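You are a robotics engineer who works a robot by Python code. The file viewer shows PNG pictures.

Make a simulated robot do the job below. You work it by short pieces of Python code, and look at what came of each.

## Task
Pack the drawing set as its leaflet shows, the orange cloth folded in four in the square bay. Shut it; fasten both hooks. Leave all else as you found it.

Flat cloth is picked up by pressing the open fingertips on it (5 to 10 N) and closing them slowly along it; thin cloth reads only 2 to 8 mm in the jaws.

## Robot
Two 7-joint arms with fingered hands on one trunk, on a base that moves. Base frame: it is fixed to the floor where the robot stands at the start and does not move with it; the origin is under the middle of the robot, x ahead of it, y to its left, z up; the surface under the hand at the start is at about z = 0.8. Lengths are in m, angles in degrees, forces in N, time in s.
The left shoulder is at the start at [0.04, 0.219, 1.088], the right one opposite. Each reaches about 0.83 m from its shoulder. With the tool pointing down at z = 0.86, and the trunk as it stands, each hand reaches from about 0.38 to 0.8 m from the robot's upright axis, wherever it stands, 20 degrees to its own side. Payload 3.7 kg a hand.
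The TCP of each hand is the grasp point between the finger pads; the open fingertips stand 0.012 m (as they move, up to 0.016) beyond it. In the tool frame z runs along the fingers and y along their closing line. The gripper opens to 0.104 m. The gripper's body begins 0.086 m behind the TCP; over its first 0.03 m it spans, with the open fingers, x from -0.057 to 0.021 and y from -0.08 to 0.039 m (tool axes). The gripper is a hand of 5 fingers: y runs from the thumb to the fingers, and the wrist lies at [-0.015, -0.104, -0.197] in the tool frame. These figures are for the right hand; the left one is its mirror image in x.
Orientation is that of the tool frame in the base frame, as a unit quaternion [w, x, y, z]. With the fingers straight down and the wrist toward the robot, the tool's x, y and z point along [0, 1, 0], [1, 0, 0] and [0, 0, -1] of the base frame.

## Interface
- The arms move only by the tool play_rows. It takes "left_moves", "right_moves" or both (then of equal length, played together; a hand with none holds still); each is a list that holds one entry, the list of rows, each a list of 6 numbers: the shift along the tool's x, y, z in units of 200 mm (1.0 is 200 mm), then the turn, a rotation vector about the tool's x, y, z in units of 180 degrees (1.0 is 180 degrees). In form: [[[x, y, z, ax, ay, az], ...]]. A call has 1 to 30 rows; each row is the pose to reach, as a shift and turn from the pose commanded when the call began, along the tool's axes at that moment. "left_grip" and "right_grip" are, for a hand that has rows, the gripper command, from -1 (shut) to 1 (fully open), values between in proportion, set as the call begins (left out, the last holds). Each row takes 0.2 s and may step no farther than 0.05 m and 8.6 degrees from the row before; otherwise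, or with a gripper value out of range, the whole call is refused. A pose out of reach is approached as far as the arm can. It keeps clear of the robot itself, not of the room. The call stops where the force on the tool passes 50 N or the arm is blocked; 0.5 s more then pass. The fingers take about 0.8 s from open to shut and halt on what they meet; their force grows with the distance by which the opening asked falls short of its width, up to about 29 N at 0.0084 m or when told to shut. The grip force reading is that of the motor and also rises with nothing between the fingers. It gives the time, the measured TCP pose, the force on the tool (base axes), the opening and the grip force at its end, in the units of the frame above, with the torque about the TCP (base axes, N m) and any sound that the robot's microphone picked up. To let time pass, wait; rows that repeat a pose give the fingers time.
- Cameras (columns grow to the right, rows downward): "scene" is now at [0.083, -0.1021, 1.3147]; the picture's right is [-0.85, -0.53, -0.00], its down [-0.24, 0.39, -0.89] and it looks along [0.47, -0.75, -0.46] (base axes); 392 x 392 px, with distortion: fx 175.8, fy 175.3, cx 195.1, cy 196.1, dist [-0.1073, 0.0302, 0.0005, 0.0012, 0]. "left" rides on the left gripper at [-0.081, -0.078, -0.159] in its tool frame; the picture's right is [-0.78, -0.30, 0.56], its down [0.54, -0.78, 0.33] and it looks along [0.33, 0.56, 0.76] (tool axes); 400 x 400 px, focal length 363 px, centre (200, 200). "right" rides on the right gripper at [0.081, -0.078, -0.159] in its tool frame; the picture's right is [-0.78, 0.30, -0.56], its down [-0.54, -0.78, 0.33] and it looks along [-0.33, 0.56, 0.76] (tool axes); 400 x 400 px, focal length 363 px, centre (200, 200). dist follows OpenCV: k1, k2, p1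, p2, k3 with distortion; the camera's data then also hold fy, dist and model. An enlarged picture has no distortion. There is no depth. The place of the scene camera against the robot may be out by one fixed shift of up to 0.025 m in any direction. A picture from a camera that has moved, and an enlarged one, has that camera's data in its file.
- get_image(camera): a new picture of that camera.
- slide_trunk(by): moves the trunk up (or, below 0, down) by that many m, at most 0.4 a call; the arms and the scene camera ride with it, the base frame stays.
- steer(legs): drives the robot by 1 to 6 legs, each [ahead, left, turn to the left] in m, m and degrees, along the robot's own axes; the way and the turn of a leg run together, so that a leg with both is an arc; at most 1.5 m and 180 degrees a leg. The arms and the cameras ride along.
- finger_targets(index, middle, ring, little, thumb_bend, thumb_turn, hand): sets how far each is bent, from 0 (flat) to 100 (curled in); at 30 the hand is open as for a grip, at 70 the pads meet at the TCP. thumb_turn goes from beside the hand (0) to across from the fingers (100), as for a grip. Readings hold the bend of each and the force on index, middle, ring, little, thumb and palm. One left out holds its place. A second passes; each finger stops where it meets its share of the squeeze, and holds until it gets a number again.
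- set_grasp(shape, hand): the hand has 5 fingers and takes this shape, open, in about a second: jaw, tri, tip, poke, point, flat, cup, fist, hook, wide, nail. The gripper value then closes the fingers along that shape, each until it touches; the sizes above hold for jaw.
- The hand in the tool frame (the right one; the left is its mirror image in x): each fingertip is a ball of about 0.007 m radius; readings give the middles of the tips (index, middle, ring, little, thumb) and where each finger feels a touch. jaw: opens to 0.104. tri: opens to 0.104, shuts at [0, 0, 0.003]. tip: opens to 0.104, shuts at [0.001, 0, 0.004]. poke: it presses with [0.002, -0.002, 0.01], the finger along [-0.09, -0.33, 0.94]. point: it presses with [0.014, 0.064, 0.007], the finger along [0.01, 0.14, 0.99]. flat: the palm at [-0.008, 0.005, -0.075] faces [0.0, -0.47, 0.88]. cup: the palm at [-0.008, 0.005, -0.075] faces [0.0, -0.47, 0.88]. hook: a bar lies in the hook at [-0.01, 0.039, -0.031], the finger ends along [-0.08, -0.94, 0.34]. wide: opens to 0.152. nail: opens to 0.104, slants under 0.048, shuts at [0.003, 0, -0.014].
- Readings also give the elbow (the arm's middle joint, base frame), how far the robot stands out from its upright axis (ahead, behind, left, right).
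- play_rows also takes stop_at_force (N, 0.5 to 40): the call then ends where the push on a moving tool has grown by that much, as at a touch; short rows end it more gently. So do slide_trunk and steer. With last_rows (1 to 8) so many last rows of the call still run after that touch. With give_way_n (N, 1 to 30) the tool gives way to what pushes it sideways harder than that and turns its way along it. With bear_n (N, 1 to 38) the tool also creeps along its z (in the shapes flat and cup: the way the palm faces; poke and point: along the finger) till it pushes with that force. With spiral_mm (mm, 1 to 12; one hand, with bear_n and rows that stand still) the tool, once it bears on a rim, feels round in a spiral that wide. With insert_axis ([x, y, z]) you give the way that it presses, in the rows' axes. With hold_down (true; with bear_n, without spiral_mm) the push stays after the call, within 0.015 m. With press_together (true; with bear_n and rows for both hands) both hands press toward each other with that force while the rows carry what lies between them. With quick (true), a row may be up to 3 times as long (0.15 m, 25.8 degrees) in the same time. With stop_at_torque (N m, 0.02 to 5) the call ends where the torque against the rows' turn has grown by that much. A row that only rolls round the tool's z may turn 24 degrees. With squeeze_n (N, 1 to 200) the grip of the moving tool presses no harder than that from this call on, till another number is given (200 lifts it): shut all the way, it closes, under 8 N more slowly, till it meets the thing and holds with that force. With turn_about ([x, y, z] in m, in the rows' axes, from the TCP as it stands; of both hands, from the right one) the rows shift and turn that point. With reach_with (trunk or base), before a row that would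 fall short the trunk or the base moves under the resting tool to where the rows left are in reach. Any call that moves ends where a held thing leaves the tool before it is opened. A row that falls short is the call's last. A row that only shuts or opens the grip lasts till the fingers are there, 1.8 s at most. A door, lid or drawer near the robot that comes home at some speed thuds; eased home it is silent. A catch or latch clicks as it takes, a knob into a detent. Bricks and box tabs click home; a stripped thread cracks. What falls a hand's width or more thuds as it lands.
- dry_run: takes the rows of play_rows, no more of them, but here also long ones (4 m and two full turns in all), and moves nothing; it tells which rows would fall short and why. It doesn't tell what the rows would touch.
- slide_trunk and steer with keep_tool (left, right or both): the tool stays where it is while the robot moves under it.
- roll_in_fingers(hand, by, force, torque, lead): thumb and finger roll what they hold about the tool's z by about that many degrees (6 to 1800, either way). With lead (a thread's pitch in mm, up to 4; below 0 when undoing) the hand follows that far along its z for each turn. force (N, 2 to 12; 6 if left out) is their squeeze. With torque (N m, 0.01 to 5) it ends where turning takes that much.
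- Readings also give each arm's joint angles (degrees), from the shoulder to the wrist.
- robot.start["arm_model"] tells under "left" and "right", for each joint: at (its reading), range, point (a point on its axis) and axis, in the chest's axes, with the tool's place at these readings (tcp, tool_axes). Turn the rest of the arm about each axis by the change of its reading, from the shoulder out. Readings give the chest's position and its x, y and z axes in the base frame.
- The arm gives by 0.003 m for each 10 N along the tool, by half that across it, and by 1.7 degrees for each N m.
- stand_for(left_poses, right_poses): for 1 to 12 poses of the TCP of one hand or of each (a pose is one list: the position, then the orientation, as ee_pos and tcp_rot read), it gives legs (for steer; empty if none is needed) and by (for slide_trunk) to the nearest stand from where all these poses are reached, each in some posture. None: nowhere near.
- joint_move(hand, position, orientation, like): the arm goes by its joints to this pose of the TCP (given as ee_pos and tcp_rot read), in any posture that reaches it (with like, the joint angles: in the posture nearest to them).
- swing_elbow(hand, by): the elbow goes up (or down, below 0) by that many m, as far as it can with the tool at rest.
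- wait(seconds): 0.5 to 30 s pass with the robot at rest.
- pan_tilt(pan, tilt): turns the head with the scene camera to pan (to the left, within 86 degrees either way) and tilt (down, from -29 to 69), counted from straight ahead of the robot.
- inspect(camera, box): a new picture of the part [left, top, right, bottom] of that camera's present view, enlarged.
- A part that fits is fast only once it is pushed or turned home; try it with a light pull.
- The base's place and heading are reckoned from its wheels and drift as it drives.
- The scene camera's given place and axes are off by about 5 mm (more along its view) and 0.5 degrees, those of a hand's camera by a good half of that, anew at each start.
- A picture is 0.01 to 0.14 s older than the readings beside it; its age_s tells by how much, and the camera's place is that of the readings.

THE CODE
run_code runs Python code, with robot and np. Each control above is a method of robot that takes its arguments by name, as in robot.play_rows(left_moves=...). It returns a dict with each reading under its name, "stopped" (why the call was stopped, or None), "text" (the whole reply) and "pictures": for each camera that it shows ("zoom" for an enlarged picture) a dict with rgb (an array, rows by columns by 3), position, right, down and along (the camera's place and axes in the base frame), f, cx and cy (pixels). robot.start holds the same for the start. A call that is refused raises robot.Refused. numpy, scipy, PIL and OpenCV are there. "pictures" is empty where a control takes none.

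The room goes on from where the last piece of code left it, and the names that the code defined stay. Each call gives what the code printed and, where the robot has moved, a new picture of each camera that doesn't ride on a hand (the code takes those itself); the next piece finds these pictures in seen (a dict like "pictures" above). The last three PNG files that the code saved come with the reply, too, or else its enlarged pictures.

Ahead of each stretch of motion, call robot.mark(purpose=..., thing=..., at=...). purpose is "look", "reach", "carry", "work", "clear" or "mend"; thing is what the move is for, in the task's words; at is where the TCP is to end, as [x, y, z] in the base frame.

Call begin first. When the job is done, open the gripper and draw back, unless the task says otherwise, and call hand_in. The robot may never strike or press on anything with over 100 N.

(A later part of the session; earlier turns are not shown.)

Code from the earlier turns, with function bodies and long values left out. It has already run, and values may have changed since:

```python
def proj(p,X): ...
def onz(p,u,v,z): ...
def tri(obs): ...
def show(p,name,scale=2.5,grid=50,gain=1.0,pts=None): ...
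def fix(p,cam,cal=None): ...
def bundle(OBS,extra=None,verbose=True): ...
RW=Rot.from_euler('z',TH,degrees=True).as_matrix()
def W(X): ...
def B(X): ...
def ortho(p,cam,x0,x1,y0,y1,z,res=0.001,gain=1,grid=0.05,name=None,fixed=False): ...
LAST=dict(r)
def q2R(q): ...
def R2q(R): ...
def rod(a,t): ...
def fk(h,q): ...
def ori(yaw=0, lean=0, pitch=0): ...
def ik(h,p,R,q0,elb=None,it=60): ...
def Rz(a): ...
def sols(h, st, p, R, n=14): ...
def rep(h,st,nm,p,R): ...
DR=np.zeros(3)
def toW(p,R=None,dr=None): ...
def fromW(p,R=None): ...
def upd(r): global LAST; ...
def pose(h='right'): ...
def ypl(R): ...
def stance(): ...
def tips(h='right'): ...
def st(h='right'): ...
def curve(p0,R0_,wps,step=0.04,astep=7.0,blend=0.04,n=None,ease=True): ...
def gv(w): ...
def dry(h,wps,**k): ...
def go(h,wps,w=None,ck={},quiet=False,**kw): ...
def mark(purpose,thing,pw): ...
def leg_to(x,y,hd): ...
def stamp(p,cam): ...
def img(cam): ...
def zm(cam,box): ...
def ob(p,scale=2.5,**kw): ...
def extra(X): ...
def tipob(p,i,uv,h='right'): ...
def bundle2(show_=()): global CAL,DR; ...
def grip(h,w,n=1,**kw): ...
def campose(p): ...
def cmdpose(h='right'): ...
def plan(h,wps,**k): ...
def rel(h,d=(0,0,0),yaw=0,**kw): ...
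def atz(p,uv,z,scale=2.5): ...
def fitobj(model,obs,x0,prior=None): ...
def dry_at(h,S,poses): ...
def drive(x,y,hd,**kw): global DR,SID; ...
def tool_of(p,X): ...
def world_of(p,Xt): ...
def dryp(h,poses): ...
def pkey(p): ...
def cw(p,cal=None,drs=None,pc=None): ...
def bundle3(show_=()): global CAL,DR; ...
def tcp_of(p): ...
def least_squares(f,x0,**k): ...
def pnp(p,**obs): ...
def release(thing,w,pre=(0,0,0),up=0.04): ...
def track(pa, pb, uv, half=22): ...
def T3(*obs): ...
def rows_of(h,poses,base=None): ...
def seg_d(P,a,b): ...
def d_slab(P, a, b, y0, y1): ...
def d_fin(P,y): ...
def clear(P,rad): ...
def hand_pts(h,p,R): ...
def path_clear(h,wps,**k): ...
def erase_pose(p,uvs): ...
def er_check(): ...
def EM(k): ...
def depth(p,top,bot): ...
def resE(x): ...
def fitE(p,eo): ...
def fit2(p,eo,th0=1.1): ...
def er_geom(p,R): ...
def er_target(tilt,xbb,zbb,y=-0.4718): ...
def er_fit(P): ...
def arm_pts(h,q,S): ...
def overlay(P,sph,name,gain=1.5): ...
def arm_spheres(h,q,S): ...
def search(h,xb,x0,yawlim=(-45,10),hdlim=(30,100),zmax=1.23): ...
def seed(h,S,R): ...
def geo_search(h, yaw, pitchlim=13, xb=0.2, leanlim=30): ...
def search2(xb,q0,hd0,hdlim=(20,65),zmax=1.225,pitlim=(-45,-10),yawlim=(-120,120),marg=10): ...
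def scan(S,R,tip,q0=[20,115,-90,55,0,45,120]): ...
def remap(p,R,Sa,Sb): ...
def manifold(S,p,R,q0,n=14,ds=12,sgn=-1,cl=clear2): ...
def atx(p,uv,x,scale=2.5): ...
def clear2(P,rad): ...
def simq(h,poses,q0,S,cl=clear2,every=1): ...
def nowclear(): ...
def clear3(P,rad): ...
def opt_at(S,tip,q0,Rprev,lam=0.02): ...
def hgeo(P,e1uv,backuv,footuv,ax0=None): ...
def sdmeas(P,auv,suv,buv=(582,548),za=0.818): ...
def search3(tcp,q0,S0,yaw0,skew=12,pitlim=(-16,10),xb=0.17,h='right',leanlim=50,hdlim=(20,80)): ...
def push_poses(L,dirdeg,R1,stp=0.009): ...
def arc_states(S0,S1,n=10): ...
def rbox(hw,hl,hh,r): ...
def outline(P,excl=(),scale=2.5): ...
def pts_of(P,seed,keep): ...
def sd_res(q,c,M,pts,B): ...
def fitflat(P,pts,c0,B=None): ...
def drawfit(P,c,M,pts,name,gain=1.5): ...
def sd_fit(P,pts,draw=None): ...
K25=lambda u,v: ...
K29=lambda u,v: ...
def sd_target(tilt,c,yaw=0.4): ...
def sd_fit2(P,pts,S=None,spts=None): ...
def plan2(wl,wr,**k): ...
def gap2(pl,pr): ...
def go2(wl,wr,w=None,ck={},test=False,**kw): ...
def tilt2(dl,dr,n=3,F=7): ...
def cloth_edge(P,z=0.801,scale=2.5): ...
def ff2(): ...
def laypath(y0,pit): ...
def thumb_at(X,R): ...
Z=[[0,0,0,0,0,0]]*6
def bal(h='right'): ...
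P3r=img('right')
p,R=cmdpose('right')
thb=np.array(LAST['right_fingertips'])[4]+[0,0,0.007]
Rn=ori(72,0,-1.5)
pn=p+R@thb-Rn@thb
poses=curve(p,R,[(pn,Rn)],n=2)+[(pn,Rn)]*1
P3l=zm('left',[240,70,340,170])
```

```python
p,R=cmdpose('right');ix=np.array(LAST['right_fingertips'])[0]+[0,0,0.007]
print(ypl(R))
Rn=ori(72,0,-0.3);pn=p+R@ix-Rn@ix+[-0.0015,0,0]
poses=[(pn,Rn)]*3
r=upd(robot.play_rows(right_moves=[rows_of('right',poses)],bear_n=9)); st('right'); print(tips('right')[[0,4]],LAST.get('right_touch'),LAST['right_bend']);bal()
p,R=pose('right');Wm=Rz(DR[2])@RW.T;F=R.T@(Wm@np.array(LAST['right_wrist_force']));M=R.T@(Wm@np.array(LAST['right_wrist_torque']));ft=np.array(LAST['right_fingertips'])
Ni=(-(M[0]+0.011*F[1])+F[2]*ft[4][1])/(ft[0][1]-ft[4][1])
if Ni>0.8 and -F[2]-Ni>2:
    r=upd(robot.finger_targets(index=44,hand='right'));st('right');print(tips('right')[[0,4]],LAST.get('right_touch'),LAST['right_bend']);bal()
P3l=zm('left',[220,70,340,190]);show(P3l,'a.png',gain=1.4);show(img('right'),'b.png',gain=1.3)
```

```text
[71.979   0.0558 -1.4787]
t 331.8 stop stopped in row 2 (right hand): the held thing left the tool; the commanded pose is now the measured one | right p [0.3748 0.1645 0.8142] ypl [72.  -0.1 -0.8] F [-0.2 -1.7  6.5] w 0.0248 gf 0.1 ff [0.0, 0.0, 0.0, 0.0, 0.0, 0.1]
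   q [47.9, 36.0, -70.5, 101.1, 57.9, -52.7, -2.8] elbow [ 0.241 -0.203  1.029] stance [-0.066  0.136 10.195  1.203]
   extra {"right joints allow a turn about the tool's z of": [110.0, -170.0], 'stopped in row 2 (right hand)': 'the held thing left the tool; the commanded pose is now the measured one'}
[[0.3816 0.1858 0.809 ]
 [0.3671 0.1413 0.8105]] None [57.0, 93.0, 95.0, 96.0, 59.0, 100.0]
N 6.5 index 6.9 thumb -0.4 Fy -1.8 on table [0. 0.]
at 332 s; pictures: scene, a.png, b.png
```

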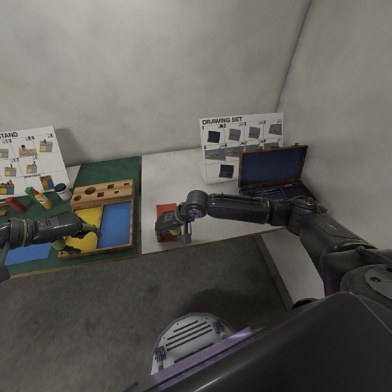

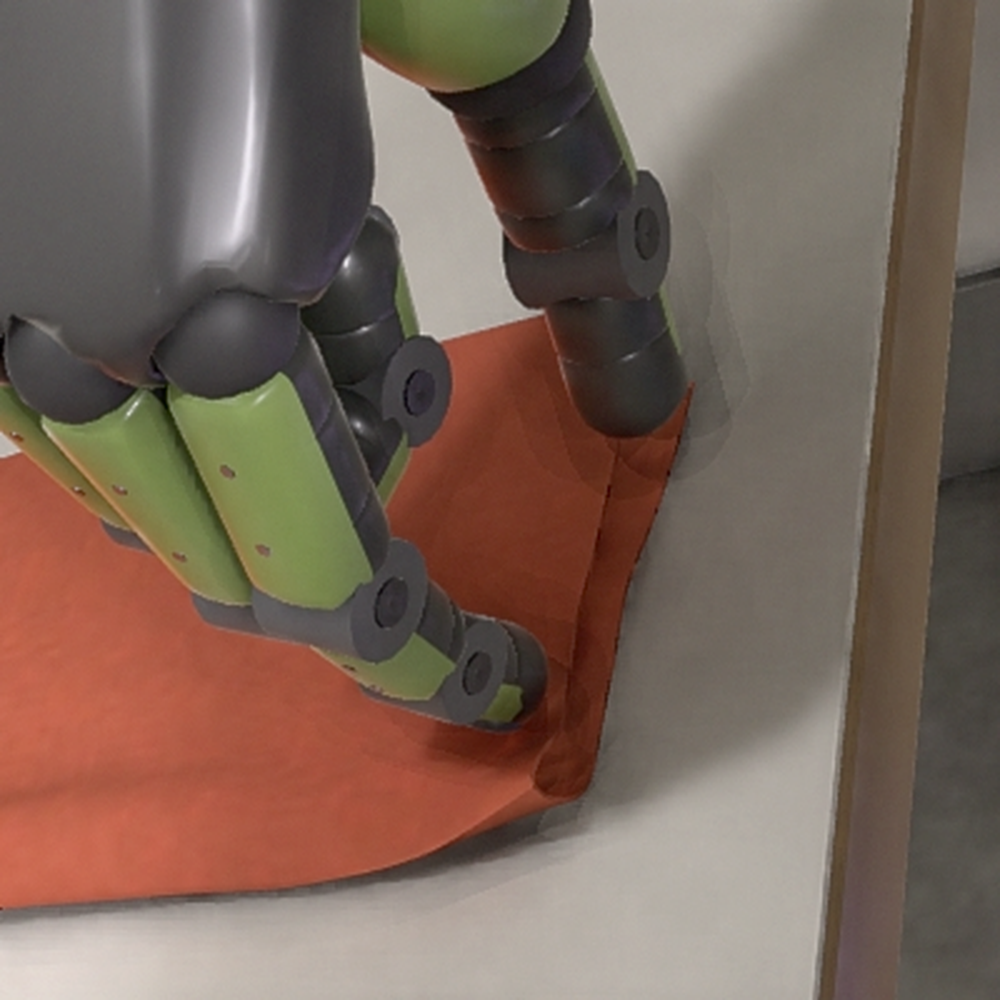

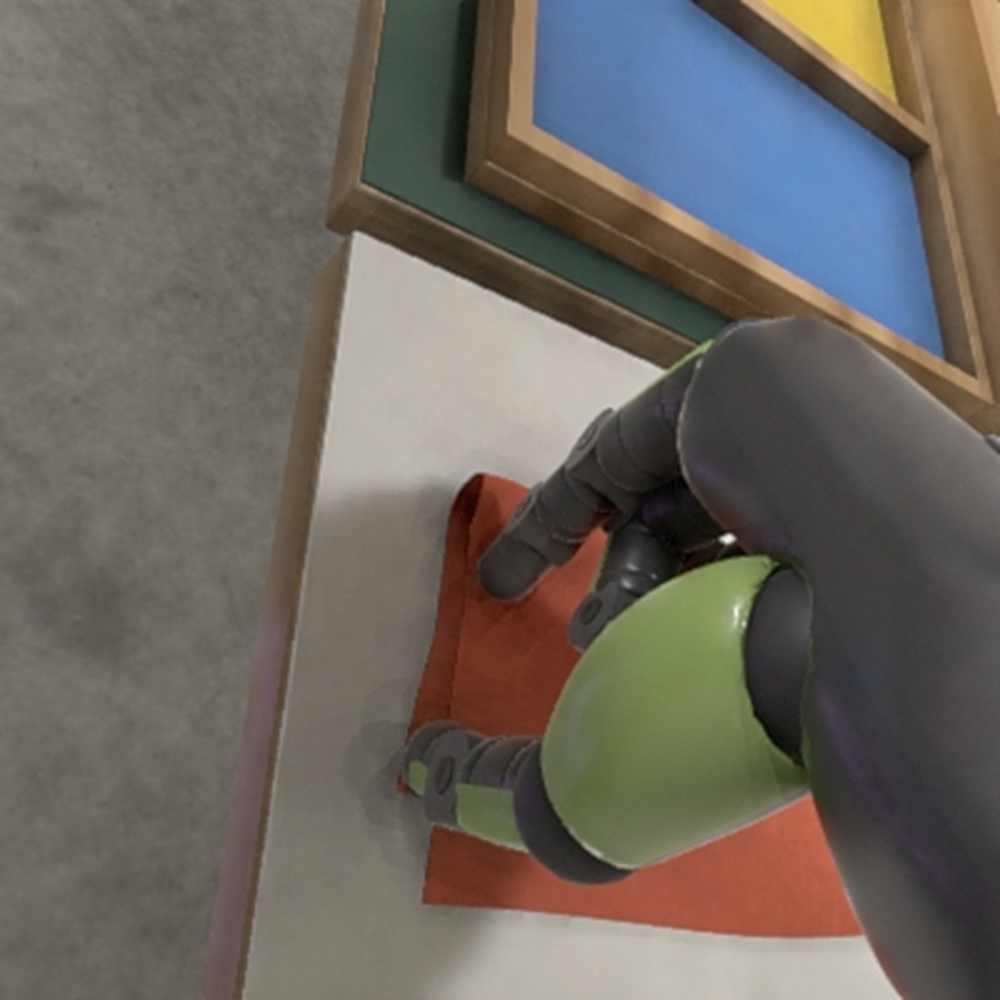

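```python
print(np.array(LAST['right_fingertips'])[[0,4]])
p,R=cmdpose('right');ix=np.array(LAST['right_fingertips'])[0]+[0,0,0.007]
Rn=ori(73,0,1.2);pn=p+R@ix-Rn@ix+[0,0.001,0]
r=upd(robot.play_rows(right_moves=[rows_of('right',[(pn,Rn)]*4)],bear_n=6)); st('right'); print(tips('right')[[0,4]],LAST.get('right_touch'),LAST['right_bend']);bal()
print(np.array(LAST['right_fingertips'])[[0,4]])
P3l=zm('left',[220,70,340,190]);show(P3l,'a.png',gain=1.4)
```

```text
[[ 0.0002  0.0224  0.0049]
 [ 0.0002 -0.0244  0.004 ]]
t 333.1 stop None | right p [0.3754 0.1652 0.8133] ypl [73.2 -0.3  0.9] F [ 0.6 -0.5  4.2] w 0.0324 gf 0.1 ff [0.0, 0.0, 0.0, 0.0, 0.1, 0.0]
   q [47.3, 36.8, -70.3, 101.0, 59.5, -50.4, -5.6] elbow [ 0.237 -0.21   1.027] stance [-0.066  0.136 10.195  1.203]
   extra {'left_mean force': [0.07, 0.22, -0.17], 'right_mean force': [-0.79, -0.77, 5.91], "right joints allow a turn about the tool's z of": [110.0, -170.0]}
[[0.3821 0.1862 0.8098]
 [0.3689 0.1428 0.8094]] None [57.0, 93.0, 95.0, 96.0, 57.0, 100.0]
N 4.2 index 0.5 thumb 3.7 Fy -0.3 on table [0.  0.1]
[[-0.0003  0.022   0.0038]
 [-0.0003 -0.0234  0.0035]]
at 333 s; pictures: scene, a.png
```

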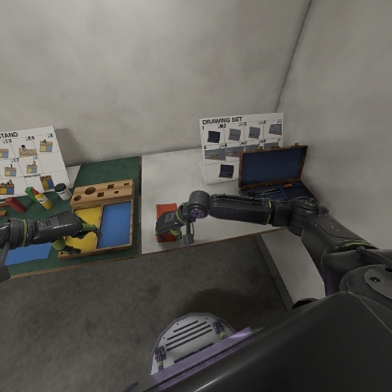

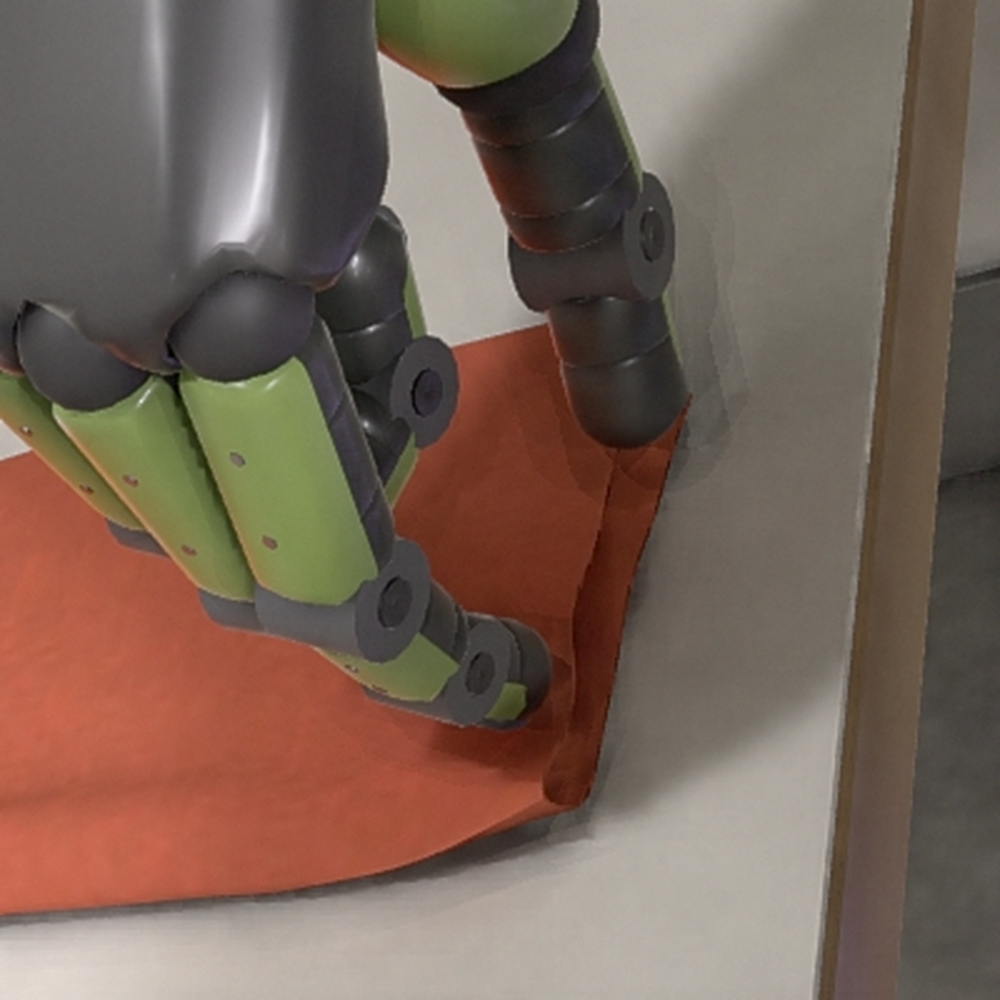

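```python
r=upd(robot.finger_targets(index=44,hand='right'));st('right');print(tips('right')[[0,4]],LAST.get('right_touch'),LAST['right_bend']);bal()
P3l=zm('left',[220,70,340,190]);show(P3l,'a.png',gain=1.4);show(img('right'),'b.png',gain=1.3)
```

```text
t 334.1 stop None | right p [0.3754 0.1654 0.813 ] ypl [73.2 -0.2  1. ] F [-0.1 -1.1  5.2] w 0.0472 gf 0.3 ff [0.0, 0.0, 0.0, 0.0, 0.4, 0.0]
   q [47.2, 36.8, -70.3, 101.0, 59.5, -50.3, -5.6] elbow [ 0.237 -0.21   1.027] stance [-0.066  0.136 10.195  1.203]
   extra {'left_mean force': [0.2, -0.2, 0.11], 'right_mean force': [-0.66, -0.6, 4.45], 'right_touch': [None, None, None, None, [0.0043, -0.0247, 0.0116]]}
[[0.382  0.2065 0.8096]
 [0.369  0.1439 0.8106]] [None, None, None, None, [0.0043, -0.0247, 0.0116]] [44.0, 93.0, 95.0, 96.0, 58.0, 100.0]
N 5.2 index 1.0 thumb 4.2 Fy -1.0 on table [0.  0.4]
at 334 s; pictures: scene, a.png, b.png
```

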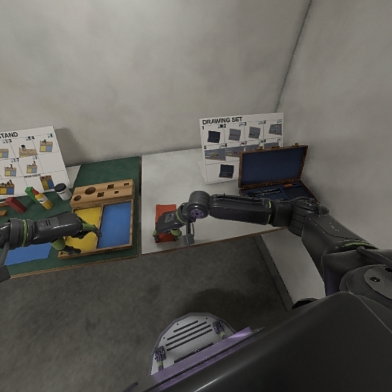

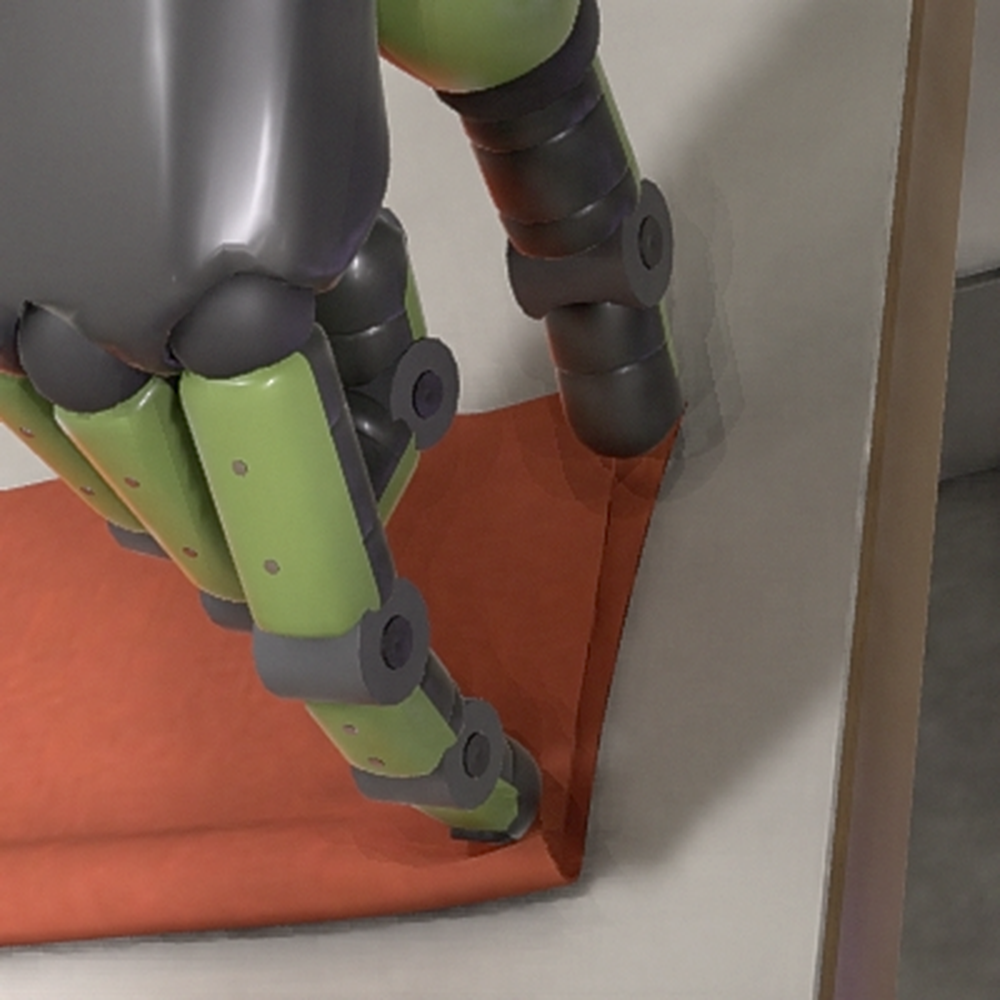

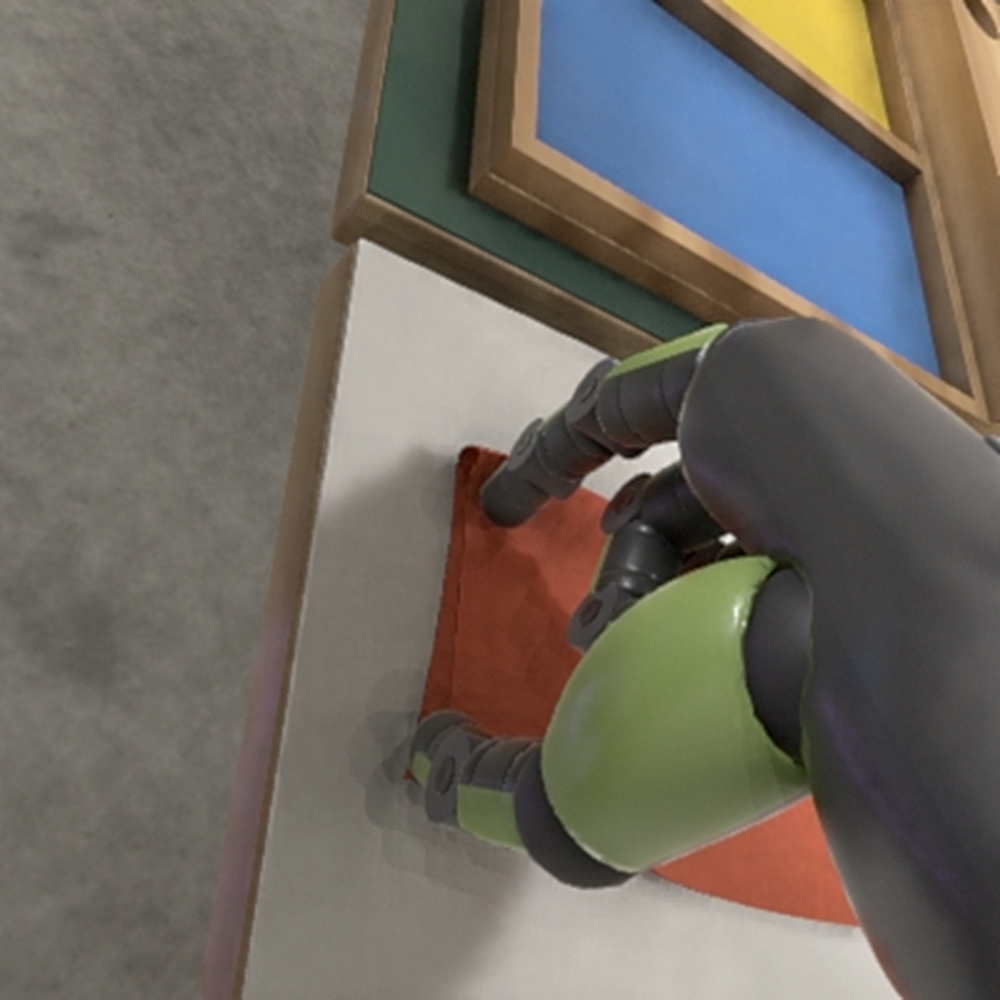

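```python
p,R=pose('right')
g2=np.array([0.4615,0.170,0.832])
wp=[(p+[0,0,0.012],R),(p+[0.02,0.002,0.032],ori(55)),(g2+[-0.008,0,0.010],ori(5)),(g2,ori(-4))]
dry('right',wp);ps=curve(*cmdpose('right'),wp,blend=0.015);print(gap2([pose('left')]*len(ps),ps))
mark('reach','orange cloth',g2)
r=upd(robot.play_rows(right_moves=[rows_of('right',[(p+[0,0,0.008],R)])]))
r=go('right',wp[1:],w=0.055,ck=dict(blend=0.015));print(tips('right')[[0,4]],LAST['right_bend'])
P4l=zm('left',[160,80,320,200]);P4s=zm('scene',[135,185,210,260]);P4r=img('right')
show(P4l,'a.png',gain=1.4);show(P4r,'b.png',gain=1.3);show(P4s,'c.png',gain=1.3)
```

```text
13 rows: every row is in reach
0.069
t 338.0 stop None | right p [0.4616 0.171  0.8324] ypl [-4.2  0.1 -0.2] F [-0.4 -0.1  0. ] w 0.0554 gf 0.0 ff [0.0, 0.0, 0.0, 0.0, 0.1, 0.0]
   q [43.5, 16.1, -59.8, 92.3, 10.2, -89.5, 69.9] elbow [ 0.241 -0.106  0.986] stance [-0.066  0.136 10.195  1.204]
   extra {"right joints allow a turn about the tool's z of": [60.0, -150.0]}
[[0.4963 0.1685 0.8285]
 [0.4272 0.1738 0.8291]] [48.0, 93.0, 95.0, 96.0, 48.0, 100.0]
at 338 s; pictures: scene, a.png, b.png, c.png
```

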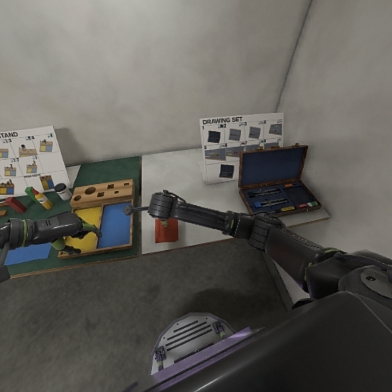

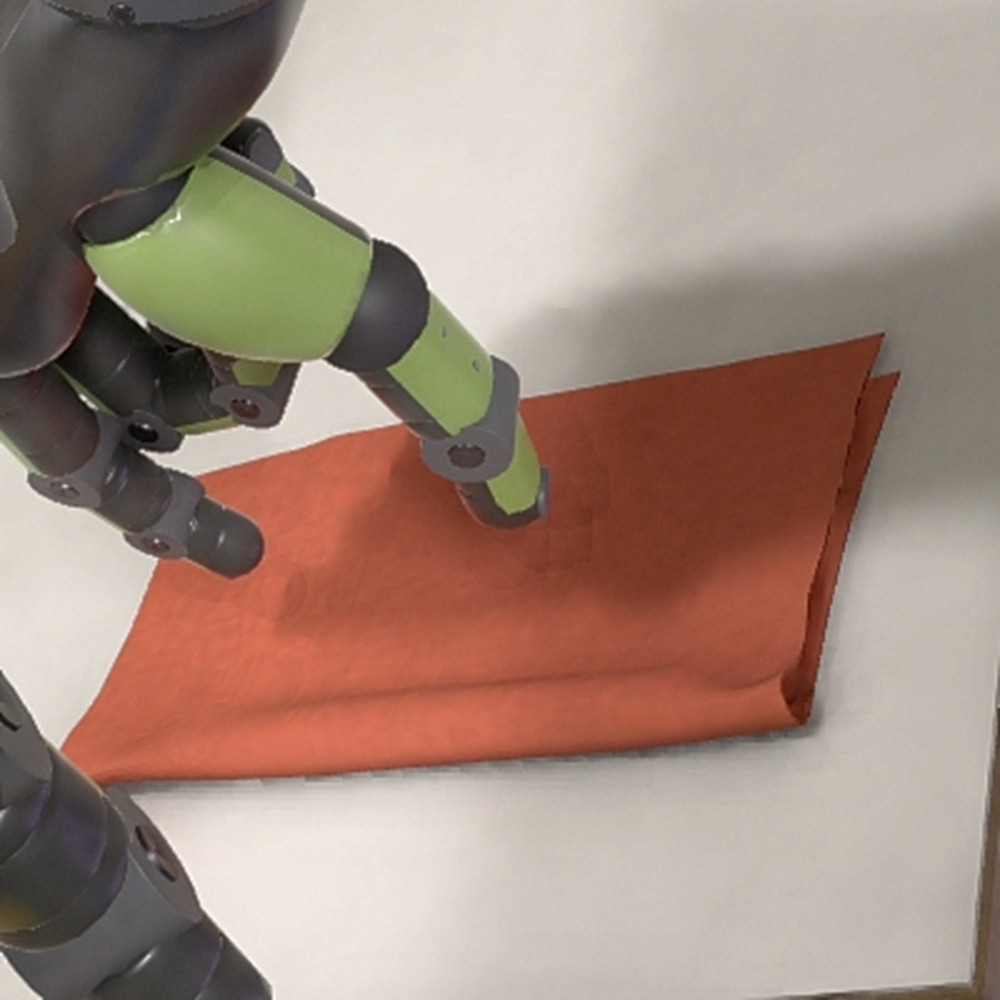

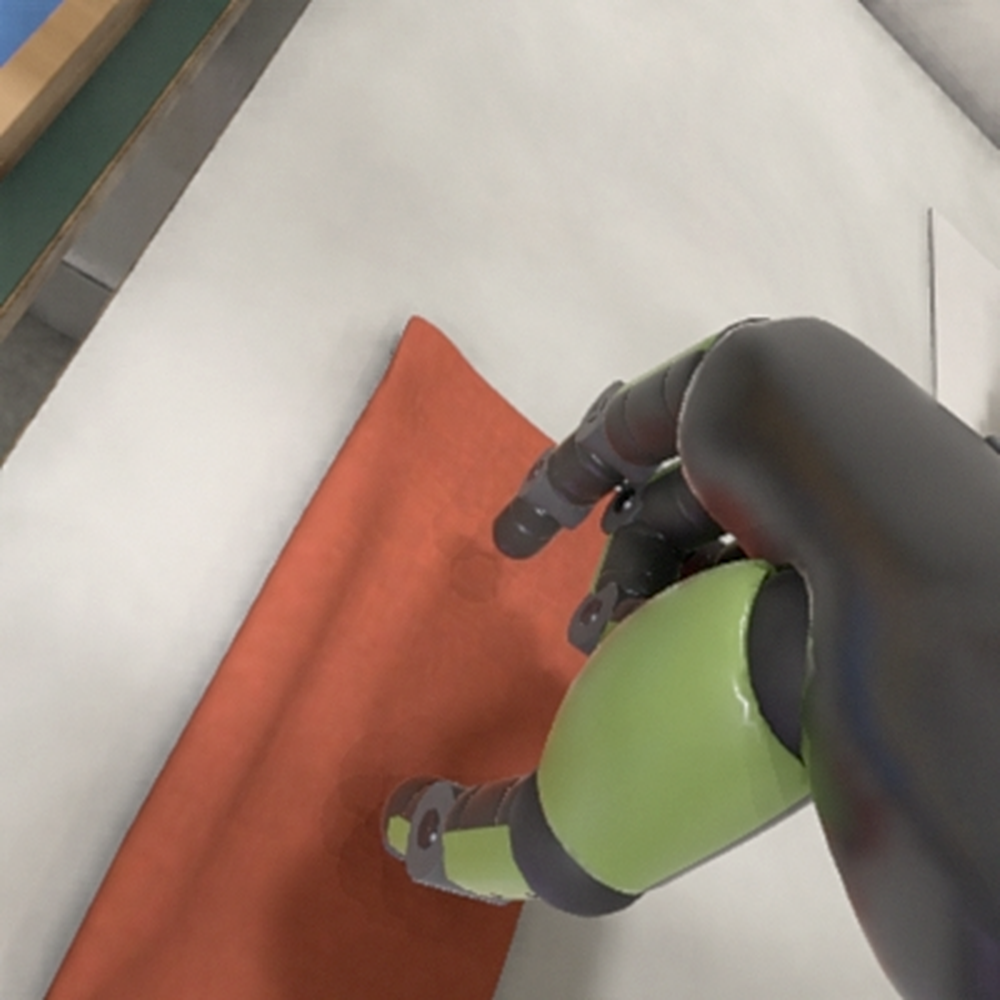

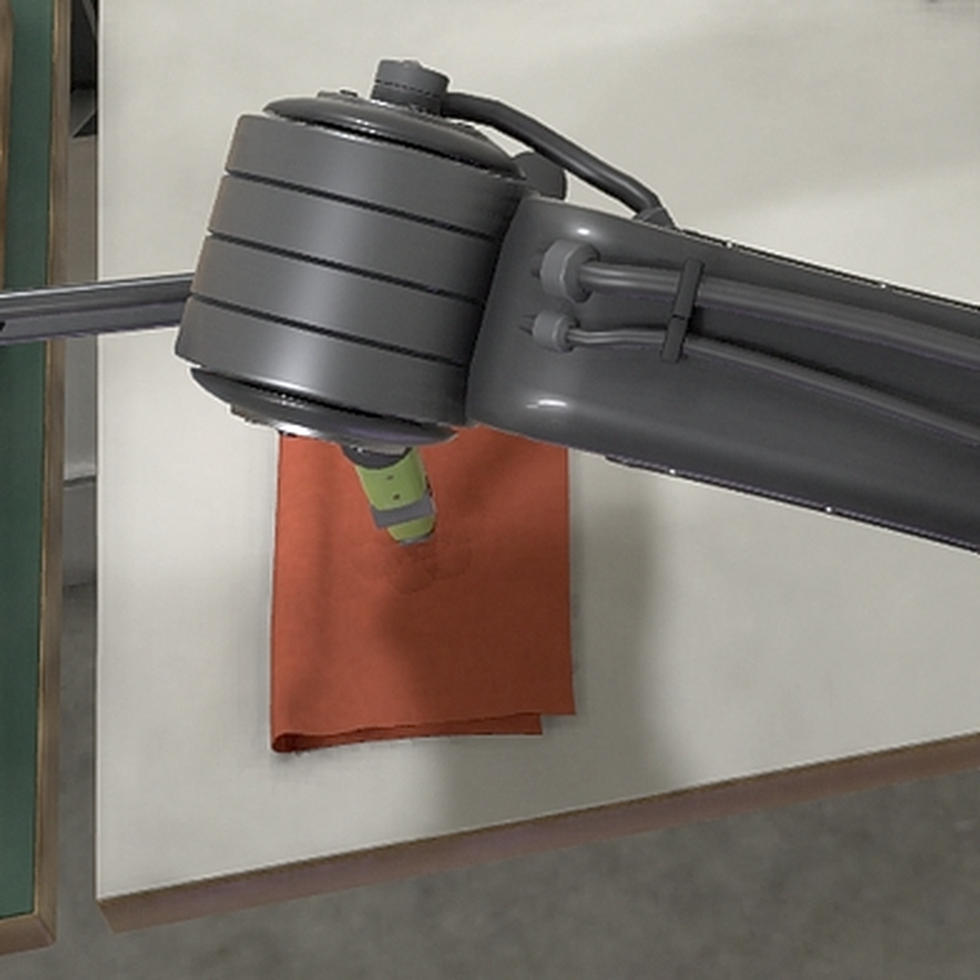

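```python
for n,uv in dict(T=(883,333),B=(899,372),tf=(835,500),bf=(848,530),cf=(800,722),cm=(440,770),cb=(100,781),be1=(157,560),be2=(110,675),fe1=(520,400),fe2=(330,438),fe3=(190,474)).items(): print(n,atz(P4l,uv,0.802))
for n,uv in dict(T=(577,715),B=(542,735),cf=(270,745),fe=(567,450),c2=(280,440)).items(): print('S',n,atz(P4s,uv,0.802))
for n,uv in dict(cb=(412,318),be=(553,440),be2=(490,385),c2=(48,999),c3=(260,590),fe=(494,999)).items(): print('R',n,atz(P4r,uv,0.803))
```

```text
T [0.3668 0.1336 0.802 ]
B [0.3625 0.1444 0.802 ]
tf [0.372  0.1715 0.802 ]
bf [0.3686 0.1792 0.802 ]
cf [0.3728 0.2196 0.802 ]
cm [0.4502 0.217  0.802 ]
cb [0.5467 0.2043 0.802 ]
be1 [0.5493 0.1425 0.802 ]
be2 [0.5538 0.1743 0.802 ]
fe1 [0.4504 0.1242 0.802 ]
fe2 [0.5032 0.1192 0.802 ]
fe3 [0.5465 0.1176 0.802 ]
S T [0.366  0.1338 0.802 ]
S B [0.3617 0.1447 0.802 ]
S cf [0.3745 0.2227 0.802 ]
S fe [0.4589 0.1241 0.802 ]
S c2 [0.4813 0.2144 0.802 ]
R cb [0.5524 0.2069 0.803 ]
R be [0.5432 0.1535 0.803 ]
R be2 [0.5476 0.1782 0.803 ]
R c2 [0.3776 0.2204 0.803 ]
R c3 [0.461  0.2152 0.803 ]
R fe [0.3994 0.1311 0.803 ]
at 338 s; pictures: none, as the robot has not moved
```

```python
g2=np.array([0.4625,0.1735,0.8155]);R2=ori(-5,0,0.2)
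p,R=cmdpose('right')
poses=curve(p,R,[(g2,R2)],n=2)+[(g2,R2)]*4
mark('reach','orange cloth',g2-[0,0,0.003])
r=go('right',[(g2,R2)],ck=dict(n=2),quiet=True)
r=upd(robot.play_rows(right_moves=[[[0]*6]*4],bear_n=7)); st('right'); print(tips('right')[[0,4]],LAST.get('right_touch'),LAST['right_bend']);bal()
P4l=zm('left',[160,80,320,200]);show(P4l,'a.png',gain=1.4)
```

```text
t 339.8 stop None | right p [0.4629 0.1732 0.8125] ypl [-4.9  0.2  0. ] F [ 0.7 -0.2  7.4] w 0.056 gf 0.2 ff [0.2, 0.0, 0.0, 0.0, 0.0, 0.0]
   q [42.3, 14.7, -60.6, 88.9, 8.1, -87.1, 71.0] elbow [ 0.235 -0.097  0.983] stance [-0.066  0.136 10.195  1.203]
   extra {'left_mean force': [0.07, 0.05, 0.08], 'right_mean force': [0.17, -0.36, 3.51], "right joints allow a turn about the tool's z of": [90.0, -150.0]}
[[0.4976 0.1703 0.8087]
 [0.4281 0.1746 0.8098]] None [48.0, 93.0, 95.0, 96.0, 49.0, 100.0]
N 7.4 index 1.7 thumb 5.7 Fy 0.7 on table [0.2 0. ]
at 340 s; pictures: scene, a.png
```

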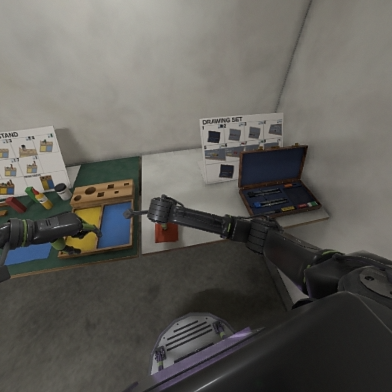

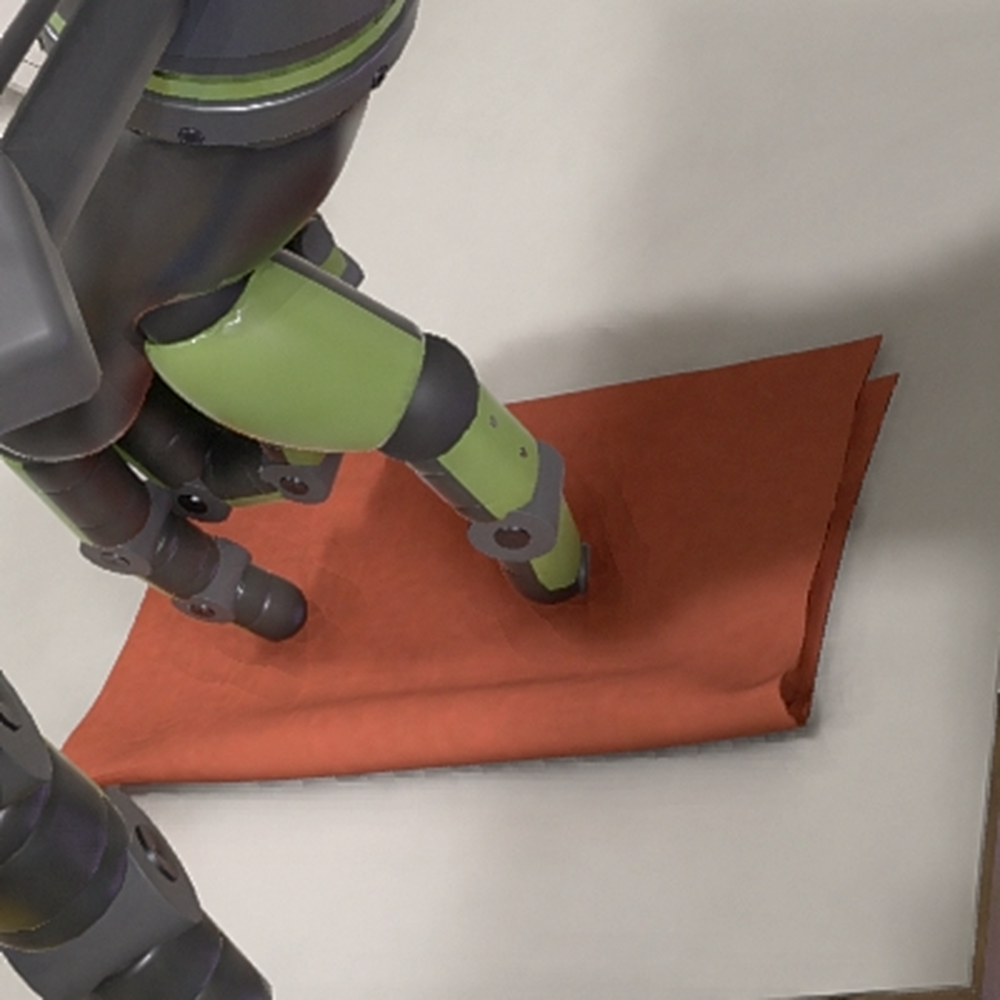

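```python
mark('work','orange cloth',pose('right')[0])
r=upd(robot.play_rows(right_moves=[[[0]*6]*7],right_grip=-1,squeeze_n=7.5,bear_n=6)); st('right'); print(tips('right')[[0,4]],LAST.get('right_touch'),LAST['right_bend']);bal()
P4l=zm('left',[160,80,320,200]);P4s=zm('scene',[135,185,210,260]);P4r=img('right')
show(P4l,'a.png',gain=1.4);show(P4r,'b.png',gain=1.3);show(P4s,'c.png',gain=1.3)
```

```text
t 341.7 stop None | right p [0.4631 0.1748 0.8127] ypl [-4.9  0.2  0.1] F [-1.8  0.5  7.8] w 0.0087 gf 0.2 ff [0.1, 0.0, 0.1, 0.0, 0.0, 0.0]
   q [42.3, 14.8, -60.6, 89.1, 8.1, -87.1, 71.0] elbow [ 0.235 -0.097  0.983] stance [-0.066  0.136 10.195  1.203]
   extra {'left_mean force': [0.03, -0.17, 0.05], 'right_mean force': [-0.02, -0.16, 6.41], 'right_touch': [[0.0038, 0.011, 0.0125], None, None, None, None], "right joints allow a turn about the tool's z of": [90.0, -150.0]}
[[0.4712 0.176  0.8087]
 [0.4431 0.1766 0.8098]] [[0.0038, 0.011, 0.0125], None, None, None, None] [66.0, 93.0, 95.0, 96.0, 62.0, 100.0]
N 7.8 index 0.6 thumb 7.2 Fy -1.8 on table [0.1 0. ]
at 342 s; pictures: scene, a.png, b.png, c.png
```

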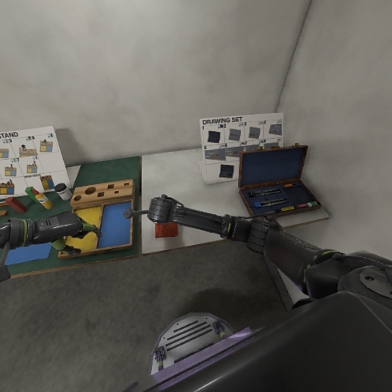

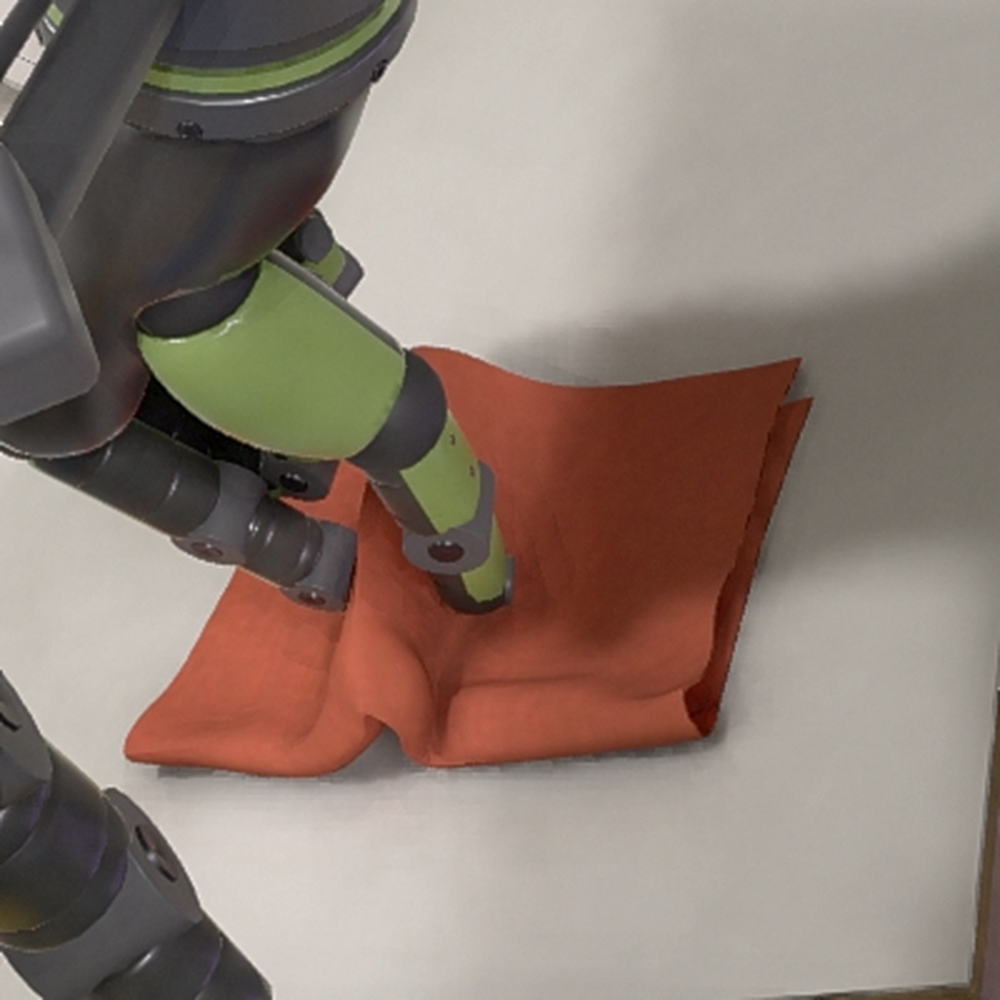

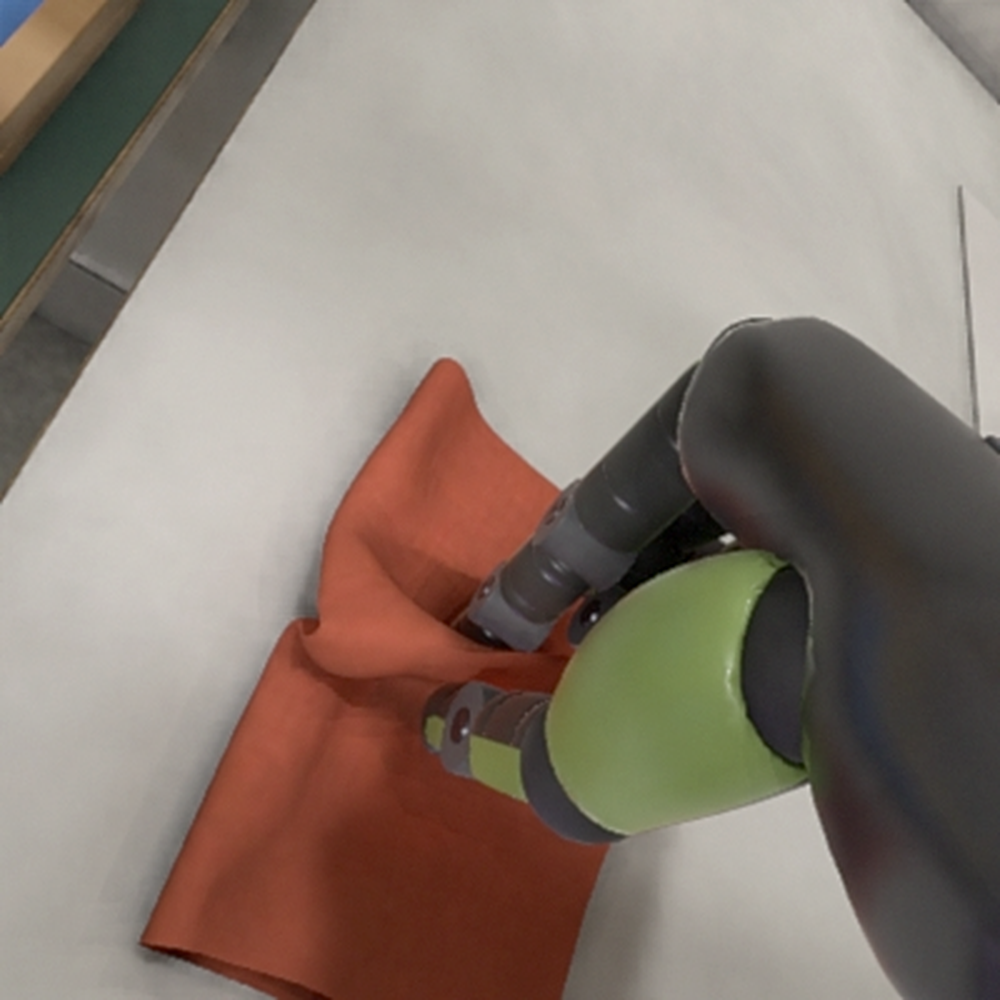

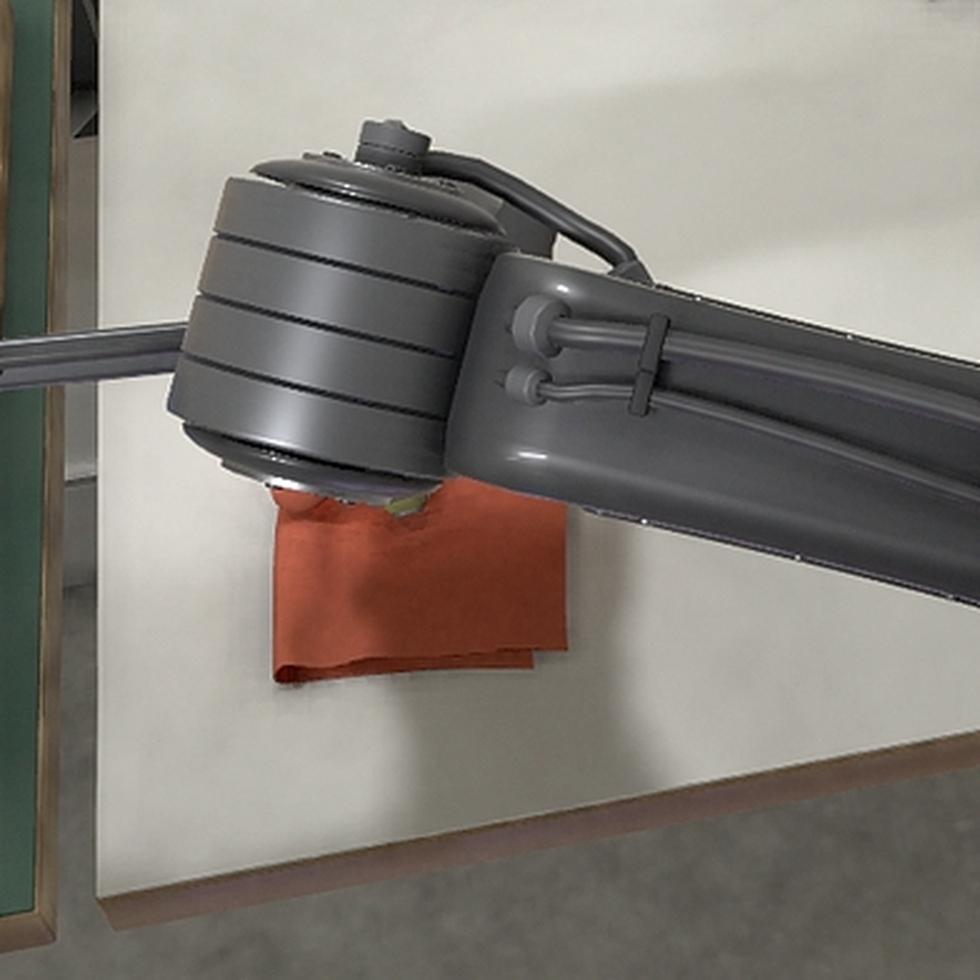

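```python
r=upd(robot.play_rows(right_moves=[[[0]*6]*3],right_grip=-1,squeeze_n=20,bear_n=3)); st('right'); print(tips('right')[[0,4]],LAST.get('right_touch'),LAST['right_bend']);bal()
P4l=zm('left',[160,80,320,200]);P4r=img('right')
show(P4l,'a.png',gain=1.4);show(P4r,'b.png',gain=1.3)
```

```text
t 343.4 stop None | right p [0.463  0.1732 0.8129] ypl [-4.9  0.3 -0. ] F [1.1 0.5 2.1] w 0.0 gf 19.8 ff [0.0, 0.0, 0.1, 0.0, 0.0, 0.0]
   q [42.3, 14.9, -60.6, 89.2, 8.1, -87.3, 71.0] elbow [ 0.233 -0.1    0.979] stance [-0.066  0.136 10.195  1.202]
   extra {'left_mean force': [-0.07, -0.15, 0.22], 'right_mean force': [-0.25, 0.19, 3.0], "right joints allow a turn about the tool's z of": [90.0, -140.0]}
[[0.4641 0.1748 0.8098]
 [0.4498 0.174  0.8096]] None [71.0, 99.0, 100.0, 100.0, 67.0, 100.0]
N 2.1 index -1.4 thumb 3.6 Fy 1.0 on table [0. 0.]
at 344 s; pictures: scene, a.png, b.png
```

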